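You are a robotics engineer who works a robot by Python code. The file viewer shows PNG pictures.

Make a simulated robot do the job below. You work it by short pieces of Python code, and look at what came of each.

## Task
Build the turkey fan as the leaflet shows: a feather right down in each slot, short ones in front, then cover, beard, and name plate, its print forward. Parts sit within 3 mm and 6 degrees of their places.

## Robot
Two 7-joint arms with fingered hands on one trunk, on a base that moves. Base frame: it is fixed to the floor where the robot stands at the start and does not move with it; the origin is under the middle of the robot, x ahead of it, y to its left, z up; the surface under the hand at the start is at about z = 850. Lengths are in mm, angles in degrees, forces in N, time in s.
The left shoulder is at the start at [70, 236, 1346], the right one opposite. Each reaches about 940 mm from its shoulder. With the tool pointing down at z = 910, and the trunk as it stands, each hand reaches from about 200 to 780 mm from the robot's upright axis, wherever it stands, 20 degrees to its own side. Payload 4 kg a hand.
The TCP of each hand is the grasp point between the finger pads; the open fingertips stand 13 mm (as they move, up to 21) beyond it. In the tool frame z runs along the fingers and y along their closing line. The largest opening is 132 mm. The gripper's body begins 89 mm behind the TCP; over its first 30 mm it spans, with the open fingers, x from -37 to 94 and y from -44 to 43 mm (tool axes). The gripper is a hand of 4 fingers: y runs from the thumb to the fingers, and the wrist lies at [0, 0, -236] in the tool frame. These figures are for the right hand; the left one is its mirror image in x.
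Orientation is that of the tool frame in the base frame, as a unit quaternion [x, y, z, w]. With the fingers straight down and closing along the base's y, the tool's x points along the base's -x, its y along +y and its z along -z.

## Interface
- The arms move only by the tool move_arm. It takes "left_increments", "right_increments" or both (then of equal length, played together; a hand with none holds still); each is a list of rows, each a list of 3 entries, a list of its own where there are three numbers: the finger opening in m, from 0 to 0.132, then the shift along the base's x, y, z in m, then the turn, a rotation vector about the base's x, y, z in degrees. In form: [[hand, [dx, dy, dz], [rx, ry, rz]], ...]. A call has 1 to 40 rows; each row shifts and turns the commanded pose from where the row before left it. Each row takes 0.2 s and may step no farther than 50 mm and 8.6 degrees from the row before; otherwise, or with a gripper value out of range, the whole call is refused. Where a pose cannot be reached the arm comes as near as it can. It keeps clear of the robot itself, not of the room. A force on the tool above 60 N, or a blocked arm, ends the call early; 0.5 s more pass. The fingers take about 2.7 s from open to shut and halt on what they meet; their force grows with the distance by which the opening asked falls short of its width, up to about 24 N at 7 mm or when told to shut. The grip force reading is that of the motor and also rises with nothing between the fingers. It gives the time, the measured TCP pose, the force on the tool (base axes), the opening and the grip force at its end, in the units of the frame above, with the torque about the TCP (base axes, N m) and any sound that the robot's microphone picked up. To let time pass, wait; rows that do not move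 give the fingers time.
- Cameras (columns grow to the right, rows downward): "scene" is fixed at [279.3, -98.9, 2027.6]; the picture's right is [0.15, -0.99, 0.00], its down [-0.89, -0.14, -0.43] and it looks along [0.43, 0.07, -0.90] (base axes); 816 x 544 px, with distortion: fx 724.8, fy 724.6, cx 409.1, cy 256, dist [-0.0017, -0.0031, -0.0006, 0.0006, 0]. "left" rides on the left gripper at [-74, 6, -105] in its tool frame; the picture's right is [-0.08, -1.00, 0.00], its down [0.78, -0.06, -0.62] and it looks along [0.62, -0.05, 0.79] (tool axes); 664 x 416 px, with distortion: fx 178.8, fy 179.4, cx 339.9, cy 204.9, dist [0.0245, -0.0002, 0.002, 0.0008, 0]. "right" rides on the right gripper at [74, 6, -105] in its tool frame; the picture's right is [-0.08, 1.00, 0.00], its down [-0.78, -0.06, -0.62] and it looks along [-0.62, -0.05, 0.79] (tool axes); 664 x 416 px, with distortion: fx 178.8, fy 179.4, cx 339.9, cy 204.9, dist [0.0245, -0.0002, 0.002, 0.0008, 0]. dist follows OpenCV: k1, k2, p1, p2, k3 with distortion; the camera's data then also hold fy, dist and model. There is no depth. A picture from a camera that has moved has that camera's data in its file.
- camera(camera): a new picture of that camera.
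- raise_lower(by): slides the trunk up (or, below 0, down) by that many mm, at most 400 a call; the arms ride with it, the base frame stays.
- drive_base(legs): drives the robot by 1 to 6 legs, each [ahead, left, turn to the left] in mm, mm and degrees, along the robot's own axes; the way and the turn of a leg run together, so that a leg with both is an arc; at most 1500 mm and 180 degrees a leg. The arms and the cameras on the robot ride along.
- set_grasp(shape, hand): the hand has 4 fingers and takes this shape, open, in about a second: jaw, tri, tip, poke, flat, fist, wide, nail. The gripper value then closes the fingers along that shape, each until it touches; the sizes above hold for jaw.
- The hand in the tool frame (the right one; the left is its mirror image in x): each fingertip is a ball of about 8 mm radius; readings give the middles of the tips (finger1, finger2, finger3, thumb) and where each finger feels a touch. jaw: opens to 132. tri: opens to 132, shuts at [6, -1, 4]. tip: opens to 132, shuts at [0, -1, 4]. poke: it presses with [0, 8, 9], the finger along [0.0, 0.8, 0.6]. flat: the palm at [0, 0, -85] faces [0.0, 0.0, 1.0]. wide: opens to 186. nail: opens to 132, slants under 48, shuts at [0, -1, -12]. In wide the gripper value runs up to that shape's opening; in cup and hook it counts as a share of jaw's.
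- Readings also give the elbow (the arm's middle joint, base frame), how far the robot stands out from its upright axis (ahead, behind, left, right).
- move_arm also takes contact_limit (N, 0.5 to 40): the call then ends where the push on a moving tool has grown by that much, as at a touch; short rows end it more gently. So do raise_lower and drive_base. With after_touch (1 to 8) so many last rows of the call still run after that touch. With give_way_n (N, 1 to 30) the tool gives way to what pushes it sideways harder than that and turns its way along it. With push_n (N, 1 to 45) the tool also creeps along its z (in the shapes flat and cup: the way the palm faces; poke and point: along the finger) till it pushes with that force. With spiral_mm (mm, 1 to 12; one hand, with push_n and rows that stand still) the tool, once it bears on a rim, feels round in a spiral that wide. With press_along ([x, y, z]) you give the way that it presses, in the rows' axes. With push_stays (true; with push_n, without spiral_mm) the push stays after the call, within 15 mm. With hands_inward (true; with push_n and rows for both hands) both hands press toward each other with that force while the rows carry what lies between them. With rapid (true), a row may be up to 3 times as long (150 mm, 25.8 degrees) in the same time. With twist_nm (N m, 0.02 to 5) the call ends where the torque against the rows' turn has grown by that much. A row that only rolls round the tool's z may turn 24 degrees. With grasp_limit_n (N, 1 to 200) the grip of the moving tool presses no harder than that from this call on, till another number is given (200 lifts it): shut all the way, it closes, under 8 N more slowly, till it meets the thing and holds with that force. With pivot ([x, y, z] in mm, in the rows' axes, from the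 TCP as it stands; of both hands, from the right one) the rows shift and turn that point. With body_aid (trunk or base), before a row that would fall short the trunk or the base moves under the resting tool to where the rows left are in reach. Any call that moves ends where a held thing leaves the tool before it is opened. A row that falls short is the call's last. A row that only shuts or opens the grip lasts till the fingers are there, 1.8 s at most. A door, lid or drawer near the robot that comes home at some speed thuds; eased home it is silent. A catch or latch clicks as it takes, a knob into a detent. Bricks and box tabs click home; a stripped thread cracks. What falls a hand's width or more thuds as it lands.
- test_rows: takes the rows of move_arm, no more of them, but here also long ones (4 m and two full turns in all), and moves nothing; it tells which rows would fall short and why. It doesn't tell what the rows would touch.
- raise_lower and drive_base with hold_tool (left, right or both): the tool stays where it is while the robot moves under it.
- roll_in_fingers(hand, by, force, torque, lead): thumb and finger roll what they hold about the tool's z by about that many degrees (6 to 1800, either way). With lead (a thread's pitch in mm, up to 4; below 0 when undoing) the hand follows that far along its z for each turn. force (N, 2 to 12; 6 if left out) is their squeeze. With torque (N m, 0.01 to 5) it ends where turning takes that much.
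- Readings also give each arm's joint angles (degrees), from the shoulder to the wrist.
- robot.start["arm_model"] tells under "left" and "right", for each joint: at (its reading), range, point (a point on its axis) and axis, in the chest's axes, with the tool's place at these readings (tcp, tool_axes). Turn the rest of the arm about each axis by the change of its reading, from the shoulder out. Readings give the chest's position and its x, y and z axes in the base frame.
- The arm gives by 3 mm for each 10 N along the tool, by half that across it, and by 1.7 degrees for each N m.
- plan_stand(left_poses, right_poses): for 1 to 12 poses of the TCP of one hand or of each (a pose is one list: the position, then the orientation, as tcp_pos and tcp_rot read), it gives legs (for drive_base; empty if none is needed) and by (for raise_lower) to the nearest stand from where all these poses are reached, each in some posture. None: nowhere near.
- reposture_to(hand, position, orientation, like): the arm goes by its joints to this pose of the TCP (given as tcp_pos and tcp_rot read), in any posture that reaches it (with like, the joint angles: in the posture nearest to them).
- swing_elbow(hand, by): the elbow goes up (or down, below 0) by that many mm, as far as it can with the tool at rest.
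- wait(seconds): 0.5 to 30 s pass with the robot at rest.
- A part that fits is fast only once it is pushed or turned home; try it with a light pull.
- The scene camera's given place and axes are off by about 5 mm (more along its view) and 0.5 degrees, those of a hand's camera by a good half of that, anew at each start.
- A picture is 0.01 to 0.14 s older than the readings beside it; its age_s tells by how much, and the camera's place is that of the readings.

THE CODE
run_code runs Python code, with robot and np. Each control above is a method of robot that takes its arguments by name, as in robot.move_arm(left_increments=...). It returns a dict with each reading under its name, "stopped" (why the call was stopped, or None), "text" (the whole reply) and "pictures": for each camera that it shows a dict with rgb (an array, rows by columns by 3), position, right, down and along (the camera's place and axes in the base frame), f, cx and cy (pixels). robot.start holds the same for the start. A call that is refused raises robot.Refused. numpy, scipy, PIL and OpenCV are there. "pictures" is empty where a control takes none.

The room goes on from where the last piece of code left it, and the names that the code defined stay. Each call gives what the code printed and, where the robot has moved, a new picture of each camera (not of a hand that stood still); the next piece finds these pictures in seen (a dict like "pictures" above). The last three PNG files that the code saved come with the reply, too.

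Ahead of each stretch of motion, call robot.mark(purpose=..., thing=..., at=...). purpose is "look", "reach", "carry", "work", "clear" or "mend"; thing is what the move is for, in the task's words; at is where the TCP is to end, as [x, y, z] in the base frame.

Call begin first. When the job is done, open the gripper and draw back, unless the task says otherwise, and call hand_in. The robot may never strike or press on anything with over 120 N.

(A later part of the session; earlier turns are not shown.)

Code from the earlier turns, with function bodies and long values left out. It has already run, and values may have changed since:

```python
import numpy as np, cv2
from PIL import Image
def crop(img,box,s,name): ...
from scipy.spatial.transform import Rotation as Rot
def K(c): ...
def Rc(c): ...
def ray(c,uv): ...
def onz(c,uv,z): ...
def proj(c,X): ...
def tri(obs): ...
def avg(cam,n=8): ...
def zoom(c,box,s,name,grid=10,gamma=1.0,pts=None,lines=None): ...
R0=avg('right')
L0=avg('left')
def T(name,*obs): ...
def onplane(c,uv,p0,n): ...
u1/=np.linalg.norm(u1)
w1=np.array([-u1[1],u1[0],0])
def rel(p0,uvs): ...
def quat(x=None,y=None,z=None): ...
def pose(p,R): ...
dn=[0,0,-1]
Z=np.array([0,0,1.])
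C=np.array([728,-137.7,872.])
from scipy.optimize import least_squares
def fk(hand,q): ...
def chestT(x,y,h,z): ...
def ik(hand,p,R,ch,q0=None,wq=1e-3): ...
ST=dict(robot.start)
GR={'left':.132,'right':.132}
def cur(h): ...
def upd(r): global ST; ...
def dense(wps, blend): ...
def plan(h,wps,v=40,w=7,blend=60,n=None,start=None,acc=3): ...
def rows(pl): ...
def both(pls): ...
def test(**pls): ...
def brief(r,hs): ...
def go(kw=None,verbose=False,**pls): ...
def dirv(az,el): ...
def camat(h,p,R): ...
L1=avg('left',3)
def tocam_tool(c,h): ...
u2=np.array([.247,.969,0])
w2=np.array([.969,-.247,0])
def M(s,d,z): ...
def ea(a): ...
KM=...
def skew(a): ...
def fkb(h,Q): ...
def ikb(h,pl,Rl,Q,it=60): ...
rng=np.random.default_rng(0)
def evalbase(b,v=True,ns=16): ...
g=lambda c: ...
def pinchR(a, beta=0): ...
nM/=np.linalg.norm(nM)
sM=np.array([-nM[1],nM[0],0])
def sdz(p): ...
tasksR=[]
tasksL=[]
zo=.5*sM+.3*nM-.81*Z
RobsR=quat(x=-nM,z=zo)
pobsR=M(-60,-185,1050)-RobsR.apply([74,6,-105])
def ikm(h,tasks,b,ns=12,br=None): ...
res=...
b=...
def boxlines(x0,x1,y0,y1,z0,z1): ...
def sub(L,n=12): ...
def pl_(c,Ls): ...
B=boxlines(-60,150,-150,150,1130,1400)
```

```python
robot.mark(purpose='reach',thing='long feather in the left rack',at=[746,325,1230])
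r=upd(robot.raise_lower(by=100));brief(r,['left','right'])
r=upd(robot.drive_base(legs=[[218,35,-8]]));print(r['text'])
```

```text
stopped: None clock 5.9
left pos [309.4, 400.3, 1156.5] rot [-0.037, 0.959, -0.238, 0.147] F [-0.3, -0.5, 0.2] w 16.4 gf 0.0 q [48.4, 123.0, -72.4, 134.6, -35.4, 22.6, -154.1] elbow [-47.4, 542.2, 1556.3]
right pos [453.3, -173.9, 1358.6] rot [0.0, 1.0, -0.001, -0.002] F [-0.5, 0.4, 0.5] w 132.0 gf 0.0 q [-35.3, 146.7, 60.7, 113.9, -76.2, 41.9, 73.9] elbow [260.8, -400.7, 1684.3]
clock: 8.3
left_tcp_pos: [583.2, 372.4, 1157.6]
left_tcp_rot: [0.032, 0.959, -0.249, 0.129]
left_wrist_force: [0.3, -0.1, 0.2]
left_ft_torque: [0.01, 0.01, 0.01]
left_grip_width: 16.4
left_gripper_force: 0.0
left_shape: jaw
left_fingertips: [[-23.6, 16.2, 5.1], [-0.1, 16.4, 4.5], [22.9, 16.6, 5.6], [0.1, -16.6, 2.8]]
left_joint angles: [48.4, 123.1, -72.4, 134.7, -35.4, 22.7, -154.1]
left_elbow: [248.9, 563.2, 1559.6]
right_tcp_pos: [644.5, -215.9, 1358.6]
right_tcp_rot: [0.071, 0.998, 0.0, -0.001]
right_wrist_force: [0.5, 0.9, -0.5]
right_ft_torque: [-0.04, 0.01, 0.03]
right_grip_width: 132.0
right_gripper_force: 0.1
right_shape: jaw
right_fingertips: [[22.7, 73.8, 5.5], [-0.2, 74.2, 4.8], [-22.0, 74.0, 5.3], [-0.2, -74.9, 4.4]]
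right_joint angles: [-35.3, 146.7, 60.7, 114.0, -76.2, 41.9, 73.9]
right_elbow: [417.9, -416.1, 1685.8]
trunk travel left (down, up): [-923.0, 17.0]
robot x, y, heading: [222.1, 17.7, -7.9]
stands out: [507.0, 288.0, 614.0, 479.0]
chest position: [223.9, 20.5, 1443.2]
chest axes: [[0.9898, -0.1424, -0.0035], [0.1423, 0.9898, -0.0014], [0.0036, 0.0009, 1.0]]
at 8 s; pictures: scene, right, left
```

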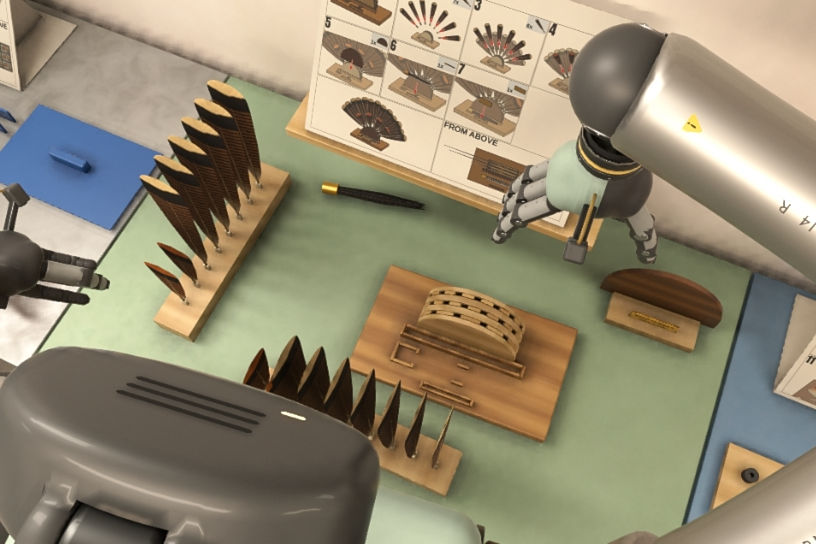

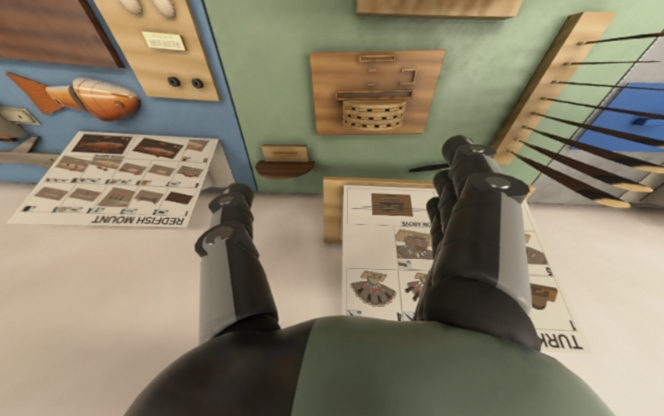

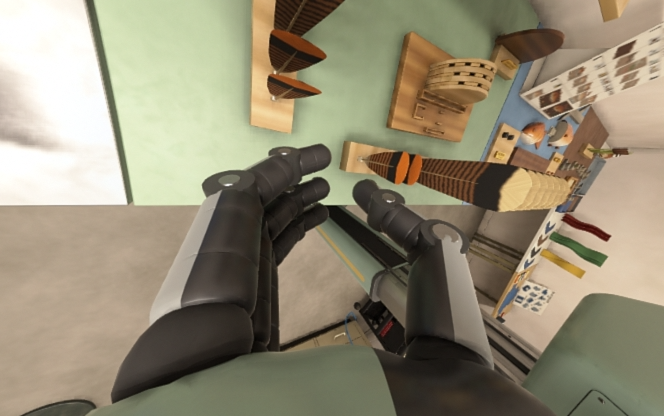

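```python
S2=avg('scene',4);R2=avg('right',3);L2=avg('left',3)
zoom(S2,(345,260,585,450),6,'a.png',10)
zoom(R2,(300,40,455,145),9,'b.png',10)
zoom(L2,(380,20,520,150),9,'c.png',10)
```

```text
at 8 s; pictures: a.png, b.png, c.png
```

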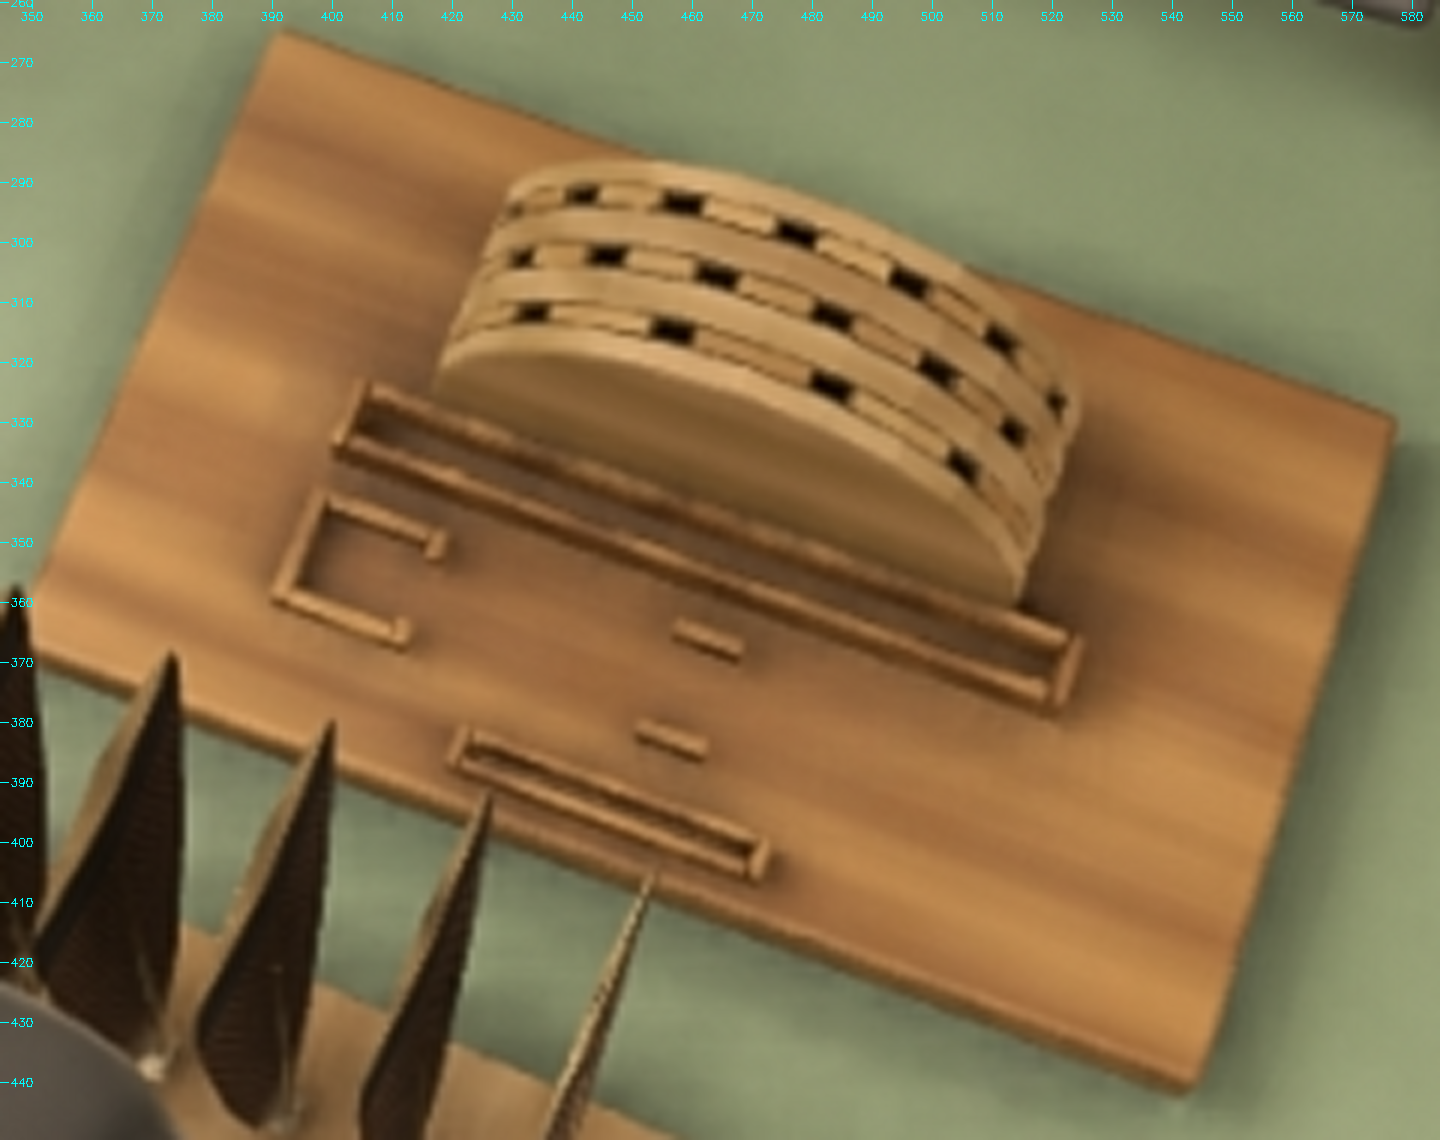

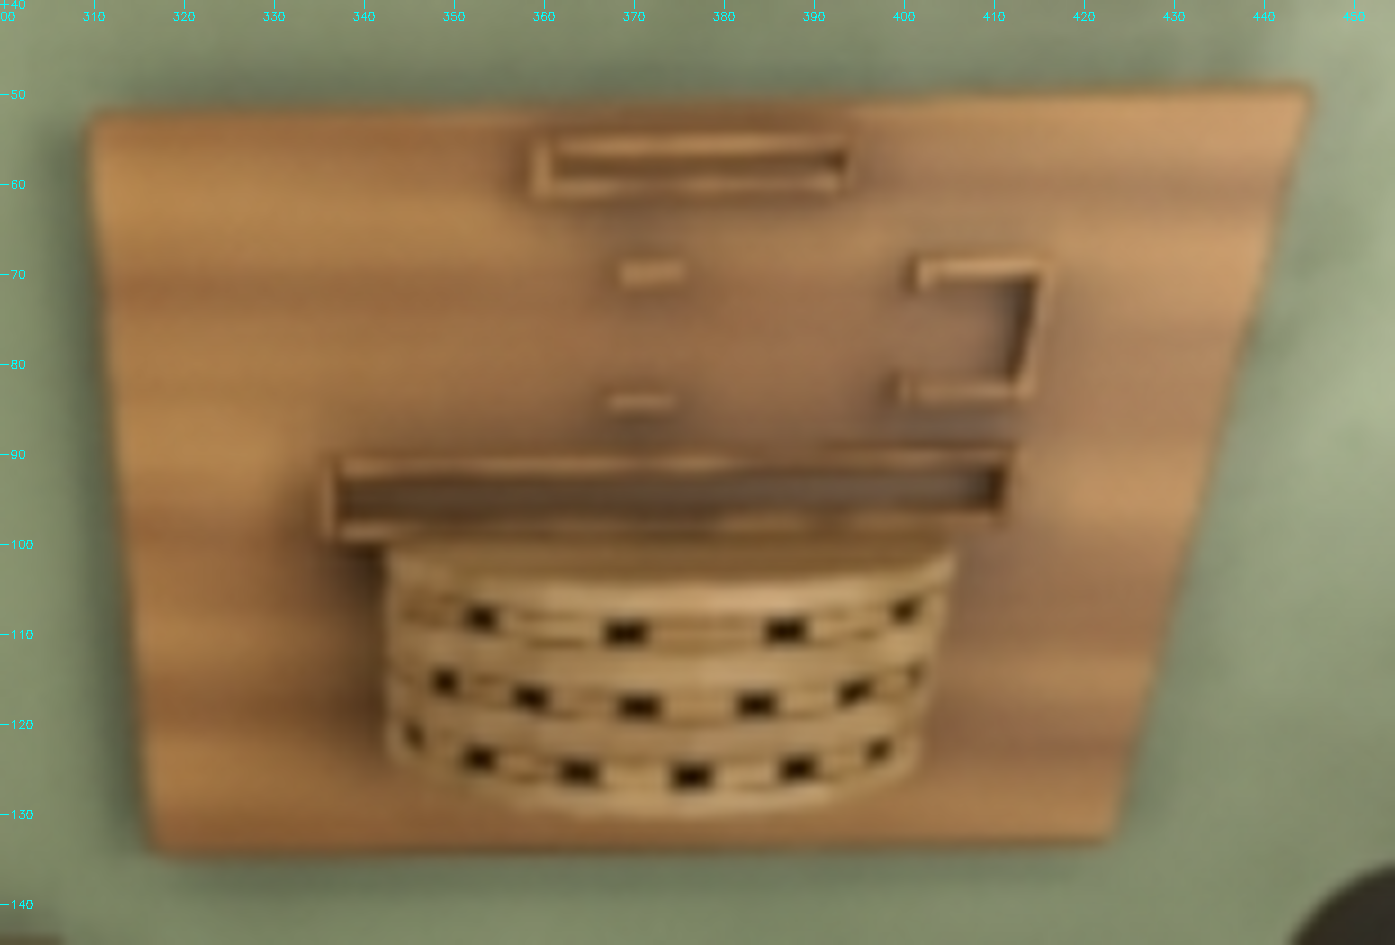

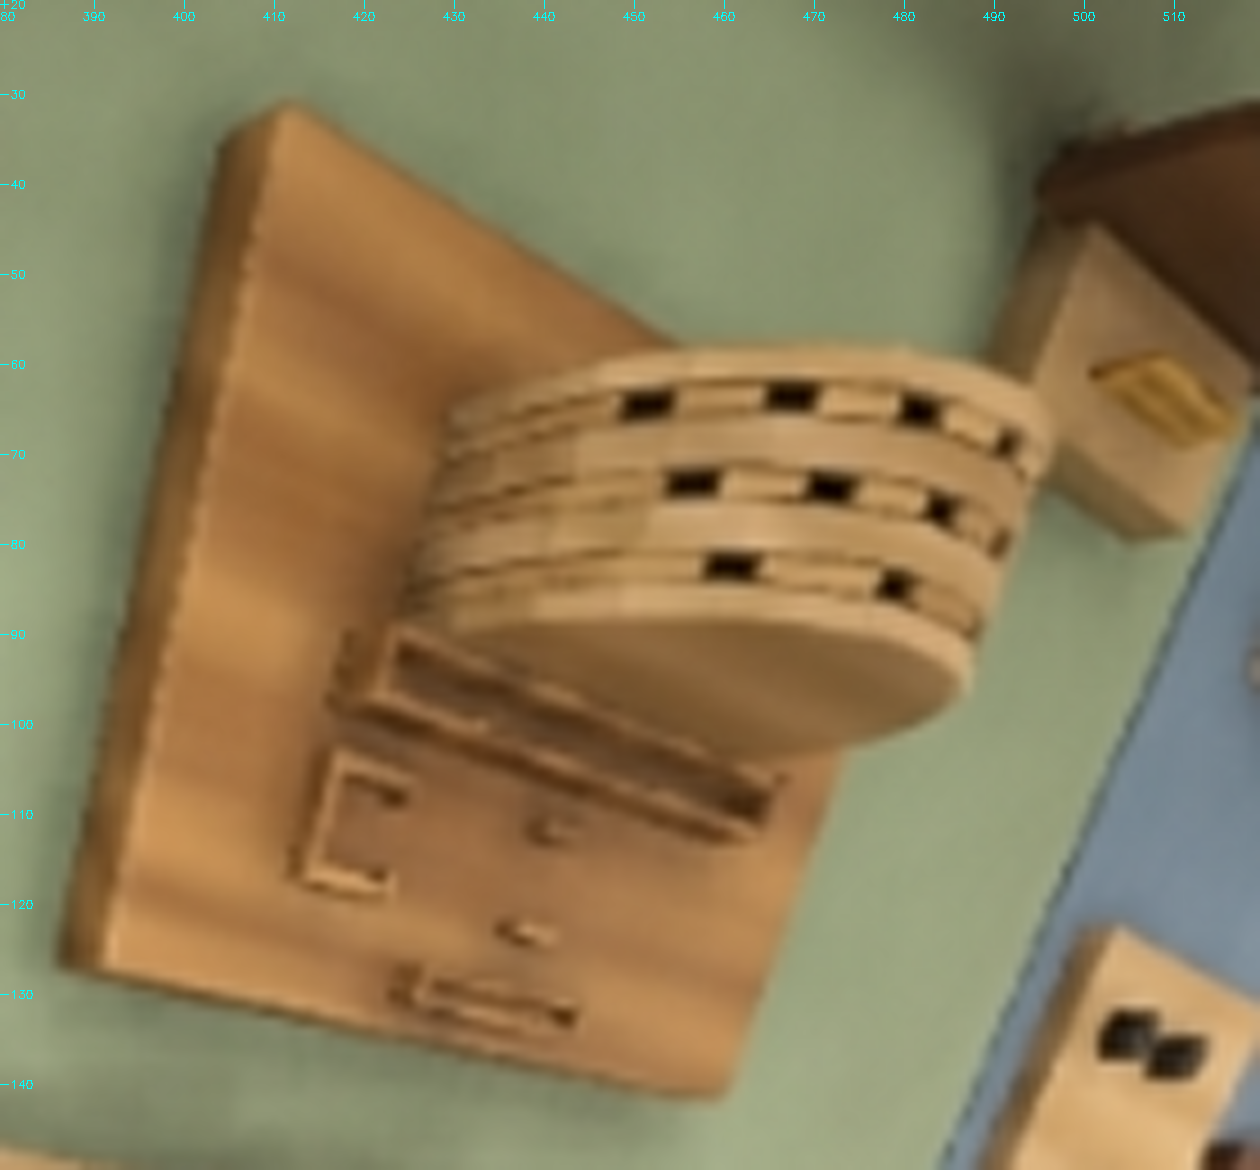

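```python
zoom(R2,(480,0,664,220),6,'a.png',10,gamma=.7)
zoom(L2,(240,0,360,140),9,'b.png',10,gamma=.7)
zoom(L2,(335,130,585,220),6,'c.png',10,gamma=.7)
```

```text
at 8 s; pictures: a.png, b.png, c.png
```

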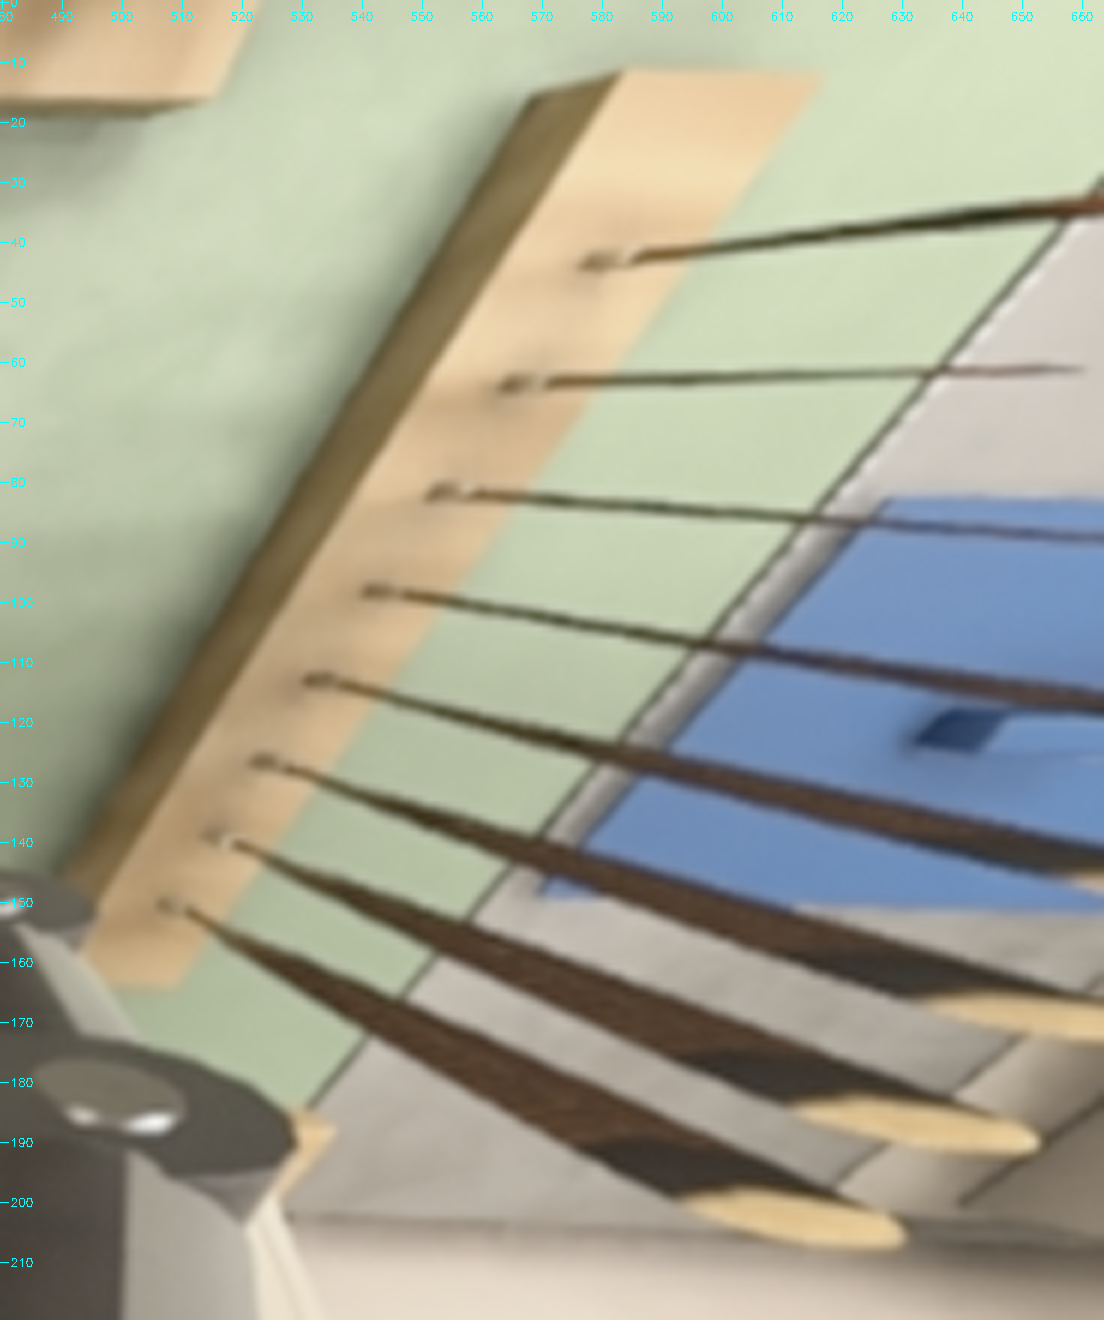

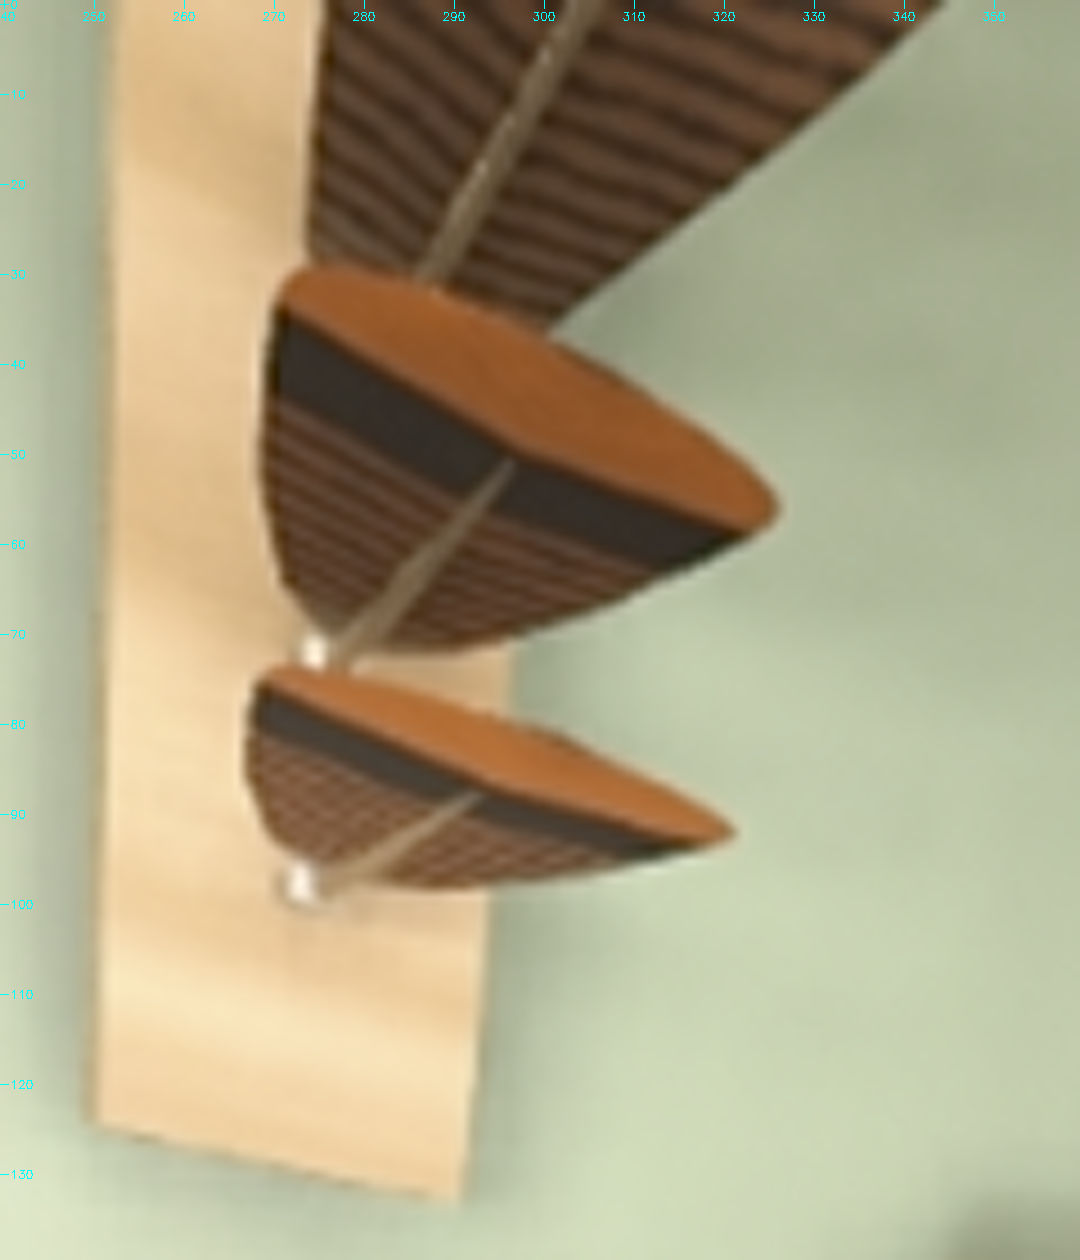

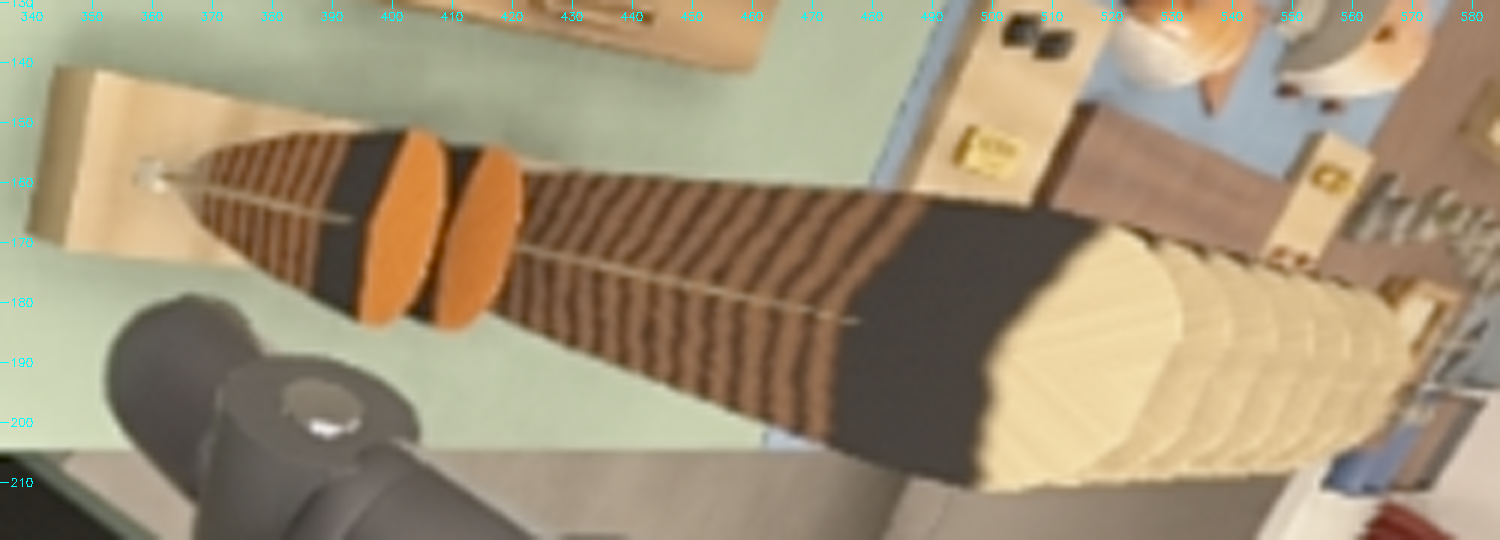

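```python
def gray(c): return (c['f32'] if 'f32' in c else c['rgb'].astype(float))@np.array([.5,.4,.1])
def darkc(c,uv,r=4,it=4):
    g=gray(c);u,v=uv
    for _ in range(it):
        x0,y0=int(round(u))-r-1,int(round(v))-r-1
        p=g[y0:y0+2*r+3,x0:x0+2*r+3];yy,xx=np.mgrid[y0:y0+2*r+3,x0:x0+2*r+3]
        win=((xx-u)**2+(yy-v)**2<=(r+.5)**2)
        bg=np.percentile(p,70);lo=p[win].min()
        w=np.clip((bg*.78+lo*.22)-p,0,None)*win
        u,v=(w*xx).sum()/w.sum(),(w*yy).sum()/w.sum()
    return np.array([u,v])
VIEWS={'S':('scene',S2),'R0':('right',R0),'R2':('right',R2),'L0':('left',L0),'L1':('left',L1),'L2':('left',L2)}
OBS=[]  # (view, key, uv, sigma)
def slotobs(vn,d,r=4,sg=.15):
    for k,uv in d.items(): OBS.append((vn,k,darkc(VIEWS[vn][1],uv,r),sg))
slotobs('S',{('b',2):(441.7,292),('b',1):(458.3,293.3),('b',0):(477.5,298.5),('b',-1):(496,306.5),('b',-2):(511.3,316.3),('b',-3):(520.7,326.7),
 ('m',2.5):(431.7,302.7),('m',1.5):(446,302),('m',.5):(464,305.5),('m',-.5):(483.2,312.2),('m',-1.5):(500.7,321.3),('m',-2.5):(513.5,331.5),
 ('f',1.5):(433.5,311.7),('f',.5):(456.8,315),('f',-.5):(483.2,324),('f',-1.5):(505.3,337)})
slotobs('R2',{('b',2):(397.2,122.8),('b',1):(388.2,124.8),('b',0):(376.4,125.7),('b',-1):(364,125.3),('b',-2):(353,123.7),('b',-3):(345.5,121.3),
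 ('m',1.5):(394.5,116.2),('m',.5):(383.7,117.7),('m',-.5):(370.7,118),('m',-1.5):(358.5,117),('m',-2.5):(349,115.3),
 ('f',1.5):(400,107.3),('f',.5):(386.8,109.6),('f',-.5):(369,109.8),('f',-1.5):(353,108.2)},3)
slotobs('L2',{('b',3):(451.5,64.5),('b',2):(467.3,63.5),('b',1):(481.7,65.2),('b',0):(491.7,68.7),('m',2.5):(456.5,73.2),('m',1.5):(471.7,73.7),('m',.5):(484,76),('f',1.5):(461,82.4),('f',.5):(479,84.6)},3)
slotobs('R0',{('b',0):(360.3,212.4),('b',1):(370.7,212),('b',-1):(349.2,210),('b',-2):(339.5,205),('m',.5):(366.8,207.6),('m',-.5):(355.8,206.7),('m',-1.5):(344.7,203),('m',-2.5):(336.7,197.3),('f',.5):(370.3,202.5),('f',-.5):(355,201),('f',-1.5):(341,194.7)},2,.2)
def pts(key,sg=.5,**kw):
    for vn,uv in kw.items(): OBS.append((vn,key,np.array(uv,float),sg))
pts('bBL',S=(391.2,264),R0=(402.5,208.6),R2=(423,133),L2=(411,30.2))
pts('bBR',S=(577.7,329.3),R0=(305.2,198.3),R2=(316.3,134.6))
pts('bFR',S=(543.8,439.7),R0=(307.3,139.3),R2=(309.5,52.2),L2=(460.2,142))
pts('bFL',R2=(445.6,48.8),L2=(390.8,127.2))
pts('bFL0',L2=(385.8,127));pts('bBL0',L2=(404,36))
pts('r1NL',S=(152.8,320),R2=(617.3,11.8),L2=(250,124.3))
pts('r1NR',S=(188.5,336),R2=(584,11),L2=(290.8,133.5))
pts('r1NR0',S=(193.5,341.8),R2=(568,16))
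pts('r1FR',S=(289,172.3),R2=(488,164),sg=1.5);pts('r1FL',R2=(508.7,164.5))
pts('r2FR',S=(444.3,495.8),R0=(358.7,88.3),L0=(523.3,103.2),L1=(489,112))
pts('r2BR',S=(462.3,452.5),R0=(352,121))
pts('r2FL',S=(243,402.5),R0=(498.9,116.7),L0=(375.8,35),L1=(404,21),L2=(346,171.3))
pts('r2BL',R2=(515.3,16.2),L2=(351,141.2))
pts('r2FL0',L1=(389,29),L2=(339.3,168.6));pts('r2BL0',L2=(344.2,140.7),R2=(504,19.5))
pts('btip',S=(424.5,206.3),R0=(387,233),sg=1.)
def unpack(x):
    P={};i=0
    for k,n in SH: P[k]=x[i:i+n];i+=n
    return P
def mkpoint(P,key):
    hub=P['hub'];yaw=np.radians(hub[3]);n=np.array([np.cos(yaw),np.sin(yaw),0]);s=np.array([-n[1],n[0],0])
    if isinstance(key,tuple):
        row='bmf'.index(key[0]);a=np.radians(key[1]*(hub[6] if row<2 else hub[7]))
        return hub[:3]-n*row*hub[5]+hub[4]*(np.cos(a)*Z+np.sin(a)*s)
    zt=P['tab'][0]
    if key[0]=='b' and key[1] in'BF':
        b=P['base'];return np.r_[hub[:2],0]+n*(b[0] if key[1]=='B' else b[1])+s*b[2]*(1 if key[2]=='L' else -1)+Z*(zt if key[-1]=='0' else zt+b[3])
    if key[:2] in('r1','r2'):
        r=P[key[:2]];y=np.radians(r[2]);u=np.array([np.cos(y),np.sin(y),0]);w=np.array([-u[1],u[0],0]);rk=P['rk']
        if key[1]=='1': a=1 if key[2]=='F' else -1;b=1 if key[3]=='L' else -1
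        else: a=1 if key[3]=='L' else -1;b=1 if key[2]=='F' else -1
        return np.r_[r[:2],0]+u*a*r[3]/2+w*b*rk[0]/2+Z*(zt if key[-1]=='0' else zt+rk[1])
    return P[key]
def corr(c,m,dv=None):
    # m: shift (mm) and turn (deg) in the camera's own axes
    Rm=Rc(c);c=dict(c);t=m[:3].copy();w=m[3:].copy()
    if dv is not None: t=t+dv[:3];w=w+dv[3:]
    c['position']=c['position']+t@Rm;Rn=cv2.Rodrigues(np.radians(w))[0].T@Rm
    c['right'],c['down'],c['along']=Rn;return c
P0=dict(hub=[726,-137,870,-11,85,20,22,31],tab=[850],base=[35,-165,170,16],rk=[70,30],r1=[797,312,-15.5,335],r2=[510,35,76,370],btip=[940,-21,855])
def solveBA(verbose=True):
    global SH,PB,CV
    P0_=dict(P0)
    for k in('scene','left','right'):P0_.setdefault(k,np.zeros(6))
    for vn in VIEWS:
        if vn!='S':P0_.setdefault('v'+vn,np.zeros(6))
    SH=[(k,len(v)) for k,v in P0_.items()];x0=np.concatenate([np.array(v,float) for v in P0_.values()])
    byv={vn:[o for o in OBS if o[0]==vn] for vn in VIEWS}
    def cams(P): return {vn:corr(c,P[k],P.get('v'+vn)) for vn,(k,c) in VIEWS.items()}
    def f(x):
        P=unpack(x);cs=cams(P);r=[];cache={}
        for vn,os_ in byv.items():
            if not os_: continue
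            for o in os_:
                if o[1] not in cache: cache[o[1]]=mkpoint(P,o[1])
            uv=proj(cs[vn],[cache[o[1]] for o in os_]).reshape(-1,2)
            r.append(((uv-np.array([o[2] for o in os_]))/np.array([o[3] for o in os_])[:,None]).ravel())
        r.append(P['scene']/[4,4,7,.4,.4,.4])
        for k in('left','right'):r.append(P[k]/[2,2,3,.25,.25,.25])
        for vn in VIEWS:
            if vn!='S':r.append(P['v'+vn]/[1,1,1,.1,.1,.1])
        r.append((P['tab']-850)/4)
        return np.concatenate(r)
    s=least_squares(f,x0,loss='soft_l1',f_scale=2.5,x_scale='jac');PB=unpack(s.x);CV=cams(PB)
    sd=unpack(np.sqrt(np.diag(np.linalg.pinv(s.jac.T@s.jac))))
    P0.update(PB)
    if verbose:
        for k in PB: print(k,PB[k],'+-',sd[k])
        for vn,os_ in byv.items():
            if not os_: continue
            e=np.array([proj(CV[vn],mkpoint(PB,o[1]))-o[2] for o in os_])
            print(vn,'rms',np.sqrt((e**2).mean()).round(2),[(o[1],x.round(1).tolist()) for o,x in zip(os_,e) if np.abs(x).max()>2.5*o[3]])
solveBA()
```

```text
hub [ 716.27 -135.84  897.19  -12.04   85.36   17.85   21.56   29.43] +- [2.23 1.79 2.31 0.16 0.53 0.09 0.13 0.18]
tab [855.01] +- [2.2]
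base [  51.64 -146.02  168.64   21.93] +- [0.67 0.67 0.68 1.13]
rk [70.   32.16] +- [0.5  0.73]
r1 [793.72 317.38 -15.09 351.07] +- [2.62 2.2  0.3  1.96]
r2 [508.51  32.07  75.21 349.6 ] +- [2.04 1.64 0.16 1.28]
btip [928.74 -21.56 874.18] +- [ 7.57  2.84 11.11]
scene [ 3.21  4.89 -5.64  0.22 -0.35 -0.17] +- [2.71 3.23 3.34 0.16 0.13 0.14]
left [-0.38  0.3   4.29 -0.08 -0.31  0.36] +- [1.78 1.72 2.22 0.17 0.15 0.17]
right [ 1.08  3.34 -0.23 -0.38  0.19  0.05] +- [1.67 2.03 1.93 0.17 0.14 0.14]
vR0 [ 0.09  1.04 -0.53 -0.07 -0.    0.04] +- [0.84 0.96 0.89 0.09 0.09 0.09]
vR2 [ 0.17 -0.27  0.5   0.02  0.03 -0.03] +- [0.84 0.89 0.9  0.09 0.09 0.08]
vL0 [ 0.84  0.09  0.61 -0.02 -0.05  0.1 ] +- [0.97 0.88 0.93 0.09 0.09 0.1 ]
vL1 [-0.45  0.02 -0.21 -0.01 -0.01 -0.01] +- [0.87 0.89 0.91 0.09 0.09 0.09]
vL2 [-0.45 -0.03  0.04  0.02  0.02 -0.03] +- [0.86 0.87 0.91 0.09 0.09 0.09]
S rms 0.24 []
R0 rms 0.38 [('bBL', [-1.4, 0.1])]
R2 rms 0.31 [(('b', -3), [1.2, 0.4])]
L0 rms 0.68 []
L1 rms 0.51 []
L2 rms 0.28 []
at 8 s; pictures: none, as the robot has not moved
```

```python
def setframes():
    global C,nM,sM,RH,u1,w1,u2,w2,c1,c2,ZT,ZR,ZB
    h=PB['hub'];C=h[:3].copy();y=np.radians(h[3]);nM=np.array([np.cos(y),np.sin(y),0]);sM=np.array([-nM[1],nM[0],0]);RH=h[4]
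    ZT=PB['tab'][0];ZR=ZT+PB['rk'][1];ZB=ZT+PB['base'][3]
    y=np.radians(PB['r1'][2]);u1=np.array([np.cos(y),np.sin(y),0]);w1=np.array([-u1[1],u1[0],0]);c1=np.r_[PB['r1'][:2],ZR]
    y=np.radians(PB['r2'][2]);u2=np.array([np.cos(y),np.sin(y),0]);w2=np.array([-u2[1],u2[0],0]);c2=np.r_[PB['r2'][:2],ZR]
setframes()
def rect(c,o,ex,ey,xr,yr,s=3,gamma=.7,grid=10):
    xs=np.arange(xr[0],xr[1],1/s);ys=np.arange(yr[1],yr[0],-1/s)
    X,Y=np.meshgrid(xs,ys);P=o+X[...,None]*ex+Y[...,None]*ey
    q=(P.reshape(-1,3)-c['position'])@Rc(c).T;x=q[:,0]/q[:,2];y=q[:,1]/q[:,2];k=c['dist'];r2=x*x+y*y;rad=1+k[0]*r2+k[1]*r2*r2
    u=(x*rad+2*k[2]*x*y+k[3]*(r2+2*x*x))*c['f']+c['cx'];v=(y*rad+k[2]*(r2+2*y*y)+2*k[3]*x*y)*c['fy']+c['cy']
    im=cv2.remap(c['rgb'],u.reshape(X.shape).astype(np.float32),v.reshape(X.shape).astype(np.float32),cv2.INTER_CUBIC)
    im=((im/255.)**gamma*255).astype(np.uint8)
    if grid:
        for a in range(int(np.ceil(xr[0]/grid))*grid,int(xr[1]),grid):
            i=int(round((a-xr[0])*s));cv2.line(im,(i,0),(i,8),(0,255,255),1)
            if a%(2*grid)==0:cv2.putText(im,str(a),(i-10,20),0,.35,(0,255,255),1)
        for a in range(int(np.ceil(yr[0]/grid))*grid,int(yr[1]),grid):
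            i=int(round((yr[1]-a)*s));cv2.line(im,(0,i),(8,i),(0,255,255),1);cv2.putText(im,str(a),(10,i+4),0,.35,(0,255,255),1)
    return im
def save(name,*ims):
    h=max(i.shape[0] for i in ims);Image.fromarray(np.hstack([np.pad(i,((0,h-i.shape[0]),(0,4),(0,0))) for i in ims])).save(name)
print('rack1 quills',[(((onz(CV['R2'],uv,ZR)-c1)@u1).round(1),((onz(CV['R2'],uv,ZR)-c1)@w1).round(1)) for uv in [(576.5,43.5),(563,63.8),(550.5,81.5),(540,98),(530,113),(521,126.3),(513,138.7),(505.5,150.2)]])
print('rack1 quills S',[(((onz(CV['S'],uv,ZR)-c1)@u1).round(1),((onz(CV['S'],uv,ZR)-c1)@w1).round(1)) for uv in [(187.3,303.3),(198.3,285.5),(209.3,268),(219.7,250.7),(230,234),(240.5,217.5),(250.5,202),(260.5,186.5)]])
print('rack2 quills',[(((onz(CV['L1'],uv,ZR)-c2)@u2).round(1),((onz(CV['L1'],uv,ZR)-c2)@w2).round(1)) for uv in [(424,10.5),(435.7,26),(446.5,39.3),(455.8,51),(464.5,61.2),(472.5,70.5),(479,78.7),(485,86.3),(491,93.3)]])
ims=[rect(CV['L2'],c2+u2*(140-70),w2,Z,(-55,55),(-10,310)),rect(CV['L2'],c2+u2*140,w2,Z,(-55,55),(-10,310)),rect(CV['S'],c1-u1*52.5,-w1,Z,(-55,55),(-10,310)),rect(CV['R2'],c1+u1*122.5,-w1,Z,(-55,55),(-10,310))]
save('a.png',*ims)
```

```text
rack1 quills [(np.float64(-126.3), np.float64(-5.0)), (np.float64(-90.1), np.float64(-4.7)), (np.float64(-54.9), np.float64(-6.4)), (np.float64(-18.4), np.float64(-5.2)), (np.float64(18.2), np.float64(-5.4)), (np.float64(53.9), np.float64(-6.2)), (np.float64(90.2), np.float64(-5.9)), (np.float64(126.9), np.float64(-5.9))]
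rack1 quills S [(np.float64(-126.2), np.float64(-2.6)), (np.float64(-90.1), np.float64(-2.4)), (np.float64(-53.7), np.float64(-2.5)), (np.float64(-17.2), np.float64(-1.8)), (np.float64(19.0), np.float64(-1.6)), (np.float64(55.9), np.float64(-1.9)), (np.float64(91.3), np.float64(-2.4)), (np.float64(127.5), np.float64(-2.9))]
rack2 quills [(np.float64(142.7), np.float64(4.0)), (np.float64(107.3), np.float64(4.5)), (np.float64(70.8), np.float64(4.1)), (np.float64(35.2), np.float64(4.2)), (np.float64(-1.3), np.float64(3.4)), (np.float64(-38.5), np.float64(2.6)), (np.float64(-72.9), np.float64(2.8)), (np.float64(-107.7), np.float64(3.1)), (np.float64(-144.6), np.float64(2.5))]
at 8 s; pictures: a.png
```

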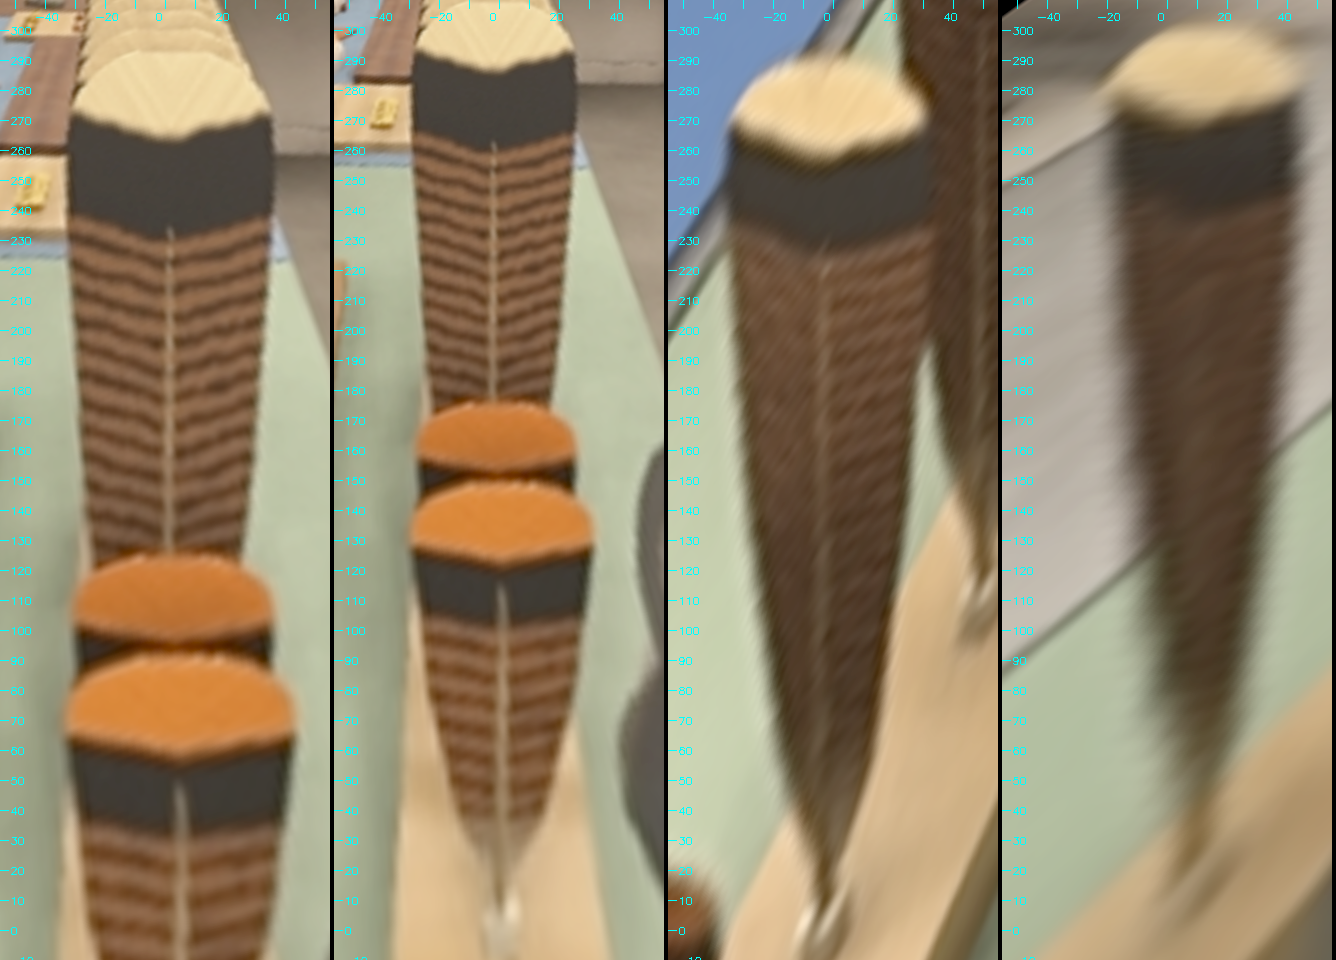

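```python
def sdz(p): p=np.array(p,float);return np.stack([(p-C)@sM,(p-C)@nM,p[...,2]],-1)
LONG=np.array([[12,1.5],[20,4],[40,12],[60,16],[80,19],[100,22],[130,25.5],[160,28.5],[200,31.5],[230,33.5],[260,34.3],[270,34],[275,32.5],[283,28],[289,20],[293,10],[294,0]])
SHORT=np.array([[12,1.5],[20,6],[35,15],[60,22],[90,27.5],[115,29.5],[130,30],[137,27],[143,18],[146,0]])
def vane_pts(o,e,t,shape,step=8):
    P=[]
    for h in np.r_[np.arange(0,shape[-1,0],step),shape[-1,0]-1]:
        w=max(5,np.interp(h,*shape.T))
        for x in np.linspace(-w,w,int(2*w/step)+2):P.append(o+e*h+t*x)
    return np.array(P)
def box_pts(o,ex,ey,ez,r,step=15):
    g=[np.linspace(a,b,int((b-a)/step)+2) for a,b in r];X,Y,W=np.meshgrid(*g,indexing='ij')
    m=(X==r[0][0])|(X==r[0][1])|(Y==r[1][0])|(Y==r[1][1])|(W==r[2][1])|(W==r[2][0])
    return o+X[m][:,None]*ex+Y[m][:,None]*ey+W[m][:,None]*ez
def r1pos(i): return c1+u1*(-126+36*i)
def r2pos(i): return c2+u2*(-144+36*i)
def slot(row,k):
    a=k*(PB['hub'][6] if row!='f' else PB['hub'][7]);return C-nM*'bmf'.index(row)*PB['hub'][5]+ea(a)*RH,a
def ta(a): return np.cos(np.radians(a))*sM-np.sin(np.radians(a))*Z
INR1=list(range(8));INR2=list(range(9));PLACED=[]
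print('shelf',sdz(tri([(CV['S'],(592,244)),(CV['R0'],(306,260)),(CV['R2'],(323.5,177))])[0]),sdz(tri([(CV['S'],(287,129)),(CV['R2'],(535.5,187.5))])[0]),'leaflet top',sdz(tri([(CV['S'],(644,25)),(CV['R2'],(340,330))])[0]))
def obstacles():
    O={}
    for i in INR1:O['r1_%d'%i]=vane_pts(r1pos(i),Z,w1,SHORT if i<2 else LONG)
    for i in INR2:O['r2_%d'%i]=vane_pts(r2pos(i),Z,w2,SHORT if i>6 else LONG)
    for row,k in PLACED:
        p,a=slot(row,k);O['%s%g'%(row,k)]=vane_pts(p,ea(a),ta(a),SHORT if row=='f' else LONG)
    O['hub']=np.array([C+nM*d+ea(a)*r for d in np.linspace(-45,9,7) for a in range(-100,101,6) for r in((RH,) if -44<d<8 else(20,40,60,RH))])
    C0=np.r_[C[:2],0]
    O['base']=box_pts(C0,sM,nM,Z,[(-169,169),(-146,52),(ZB,ZB+10)])
    O['rack1']=box_pts(c1,u1,w1,Z,[(-175,175),(-35,35),(-30,0)]);O['rack2']=box_pts(c2,u2,w2,Z,[(-175,175),(-35,35),(-30,0)])
    O['shelf']=box_pts(C0,sM,nM,Z,[(-150,375),(100,300),(1040,1070)])
    O['leaflet']=np.array([M(s,115+(z-1070)*.33,z) for s in np.arange(-110,340,15) for z in np.arange(1070,1420,15)])
    O['cover']=box_pts(C0,sM,nM,Z,[(-430,-195),(75,160),(850,975)])
    return O
def handsph(h,w=.016):
    sg=1 if h=='right' else -1;o=w*500-8;S=[]
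    for x in(-23,0,23):
        ch=np.array([[16+o,5,8.7],[34+o*.75,-5,9],[49+o*.35,-39,11],[30,-92,13]])
        for a,b in zip(ch[:-1],ch[1:]):
            for t in np.linspace(0,1,5):q=a+(b-a)*t;S.append([x,q[0],q[1],q[2]])
    ch=np.array([[-17.5-o,4,9.8],[-33-o*.75,-11,10.5],[-56-o*.35,-41,12],[-33,-92,14]])
    for a,b in zip(ch[:-1],ch[1:]):
        for t in np.linspace(0,1,6):q=a+(b-a)*t;S.append([0,q[0],q[1],q[2]])
    S+=[[0,0,-125,48],[0,0,-150,45],[0,0,-180,45],[0,0,-236,56],[sg*78,6,-110,18],[sg*60,6,-135,12],[-sg*60,0,-170,22]]
    return np.array(S,float)
from scipy.spatial import cKDTree
def clear(h,poses,skip=(),arms=None,top=4,extra=None):
    O=obstacles();out={}
    for k,P in O.items():
        if k in skip: continue
        T_=cKDTree(P);best=(1e9,0,0)
        for j,x in enumerate(poses):
            S=handsph(h,x[2] if len(x)>2 else .016)
            if extra is not None:S=np.r_[S,extra]
            Q=x[0]+x[1].apply(S[:,:3]);r=S[:,3]
            if arms is not None:
                A=arms[j];Q=np.r_[Q,np.linspace(A[5],A[3],9),np.linspace(A[3],A[1],6)];r=np.r_[r,np.full(9,58),np.full(6,65)]
            d=T_.query(Q)[0]-r;i=d.argmin()
            if d[i]<best[0]:best=(round(d[i],1),j,int(i))
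        out[k]=best
    print(h,'clear',[(k,float(v[0]),v[1],v[2]) for k,v in sorted(out.items(),key=lambda x:x[1][0])[:top]])
def chnow(): return np.array(ST['chest position']),np.array(ST['chest axes']).T
def bnow():
    x,y,hd=ST['robot x, y, heading'];return (x,y,hd,ST['chest position'][2])
def jointpath(h,q1,n=20):
    q0=np.array(ST[h+'_joint angles']);Q=np.linspace(q0,q1,n);t,Rm,P,_=fkb(h,Q);c,Rch=chnow()
    return [(c+Rch@a,Rot.from_matrix(Rch@b),GR[h]) for a,b in zip(t,Rm)],P@Rch.T+c
PSI=25
def tiltR(u,psi): # thumb toward u, wrist leaning away from u
    return quat(y=-u,z=-Z*np.cos(np.radians(psi))+u*np.sin(np.radians(psi)))
RL=tiltR(u1,PSI);pL=r1pos(2)+Z*(294+45)
cam=M(-65,-90,1125);zo=M(0,-25,975)-cam;zo/=np.linalg.norm(zo)
RO=quat(x=nM+.2*Z,z=zo);RO=RO*Rot.from_euler('y',5,degrees=True);pO=cam-RO.apply([74,6,-105]);print('obs tcp',sdz(pO),'wrist',sdz(pO+RO.apply([0,0,-236])))
c=camat('right',pO,RO);print(proj(c,[slot('b',k)[0] for k in(-3,-1,0,1,2,3)]+[slot('f',-.5)[0],slot('b',0)[0]+40*Z]))
for h,p,R in(('left',pL,RL),('right',pO,RO),('right',pO+np.array([0,-90,110]),RO)):
    sc,Q,P=ikm(h,[('',p,R)],bnow(),30,'B');print(h,sc,Q.round(),P[0,3].round())
    ps,A=jointpath(h,Q[0]);clear(h,ps,arms=A);print(np.array([x[0] for x in ps[::3]]).round().tolist())
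clear('right',[(pO,RO,.016)])
```

```text
shelf [-133.94   92.53 1086.77] [ 359.54  110.79 1106.22] leaflet top [ -95.59  271.99 1342.12]
obs tcp [ -13.67 -109.22 1008.67] wrist [ -99.02 -215.14 1201.52]
[[448.96  58.32]
 [382.08  41.02]
 [338.23  47.77]
 [307.42  61.81]
 [294.26  77.38]
 [295.14  90.83]
 [365.53  97.96]
 [308.04   2.25]]
left [6.29] [[ 128.   85. -115.  130.  -78.   -5.  -52.]] [ 427.  573. 1471.]
left clear [('r1_2', 8.6, 16, 45), ('r1_3', 32.4, 17, 45), ('r1_4', 61.8, 18, 45), ('r1_0', 92.7, 8, 0)]
[[580.0, 372.0, 1159.0], [600.0, 355.0, 1150.0], [623.0, 336.0, 1145.0], [647.0, 320.0, 1147.0], [674.0, 311.0, 1158.0], [702.0, 312.0, 1178.0], [731.0, 325.0, 1210.0]]
right [10.13] [[  64.   53. -107.  134.  -27.  -53. -131.]] [ 428. -511. 1334.]
right clear [('r2_0', 6.1, 19, 63), ('r2_1', 32.7, 19, 63), ('hub', 46.3, 19, 30), ('r2_2', 58.4, 19, 59)]
[[640.0, -217.0, 1360.0], [662.0, -380.0, 1342.0], [642.0, -480.0, 1276.0], [631.0, -483.0, 1176.0], [641.0, -395.0, 1085.0], [645.0, -261.0, 1034.0], [617.0, -148.0, 1013.0]]
right [-4.63] [[  50.   72.  -64.  144.  -59.  -34. -118.]] [ 326. -560. 1370.]
right clear [('r2_0', 98.3, 19, 58), ('r2_1', 110.9, 19, 56), ('r2_2', 131.7, 19, 56), ('shelf', 138.6, 16, 45)]
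[[640.0, -217.0, 1360.0], [646.0, -352.0, 1353.0], [622.0, -444.0, 1318.0], [598.0, -476.0, 1256.0], [595.0, -444.0, 1187.0], [606.0, -364.0, 1137.0], [612.0, -260.0, 1115.0]]
right clear [('r2_0', 10.0, 0, 63), ('r2_1', 35.5, 0, 63), ('hub', 41.6, 0, 30), ('r2_2', 66.7, 0, 63)]
at 8 s; pictures: none, as the robot has not moved
```

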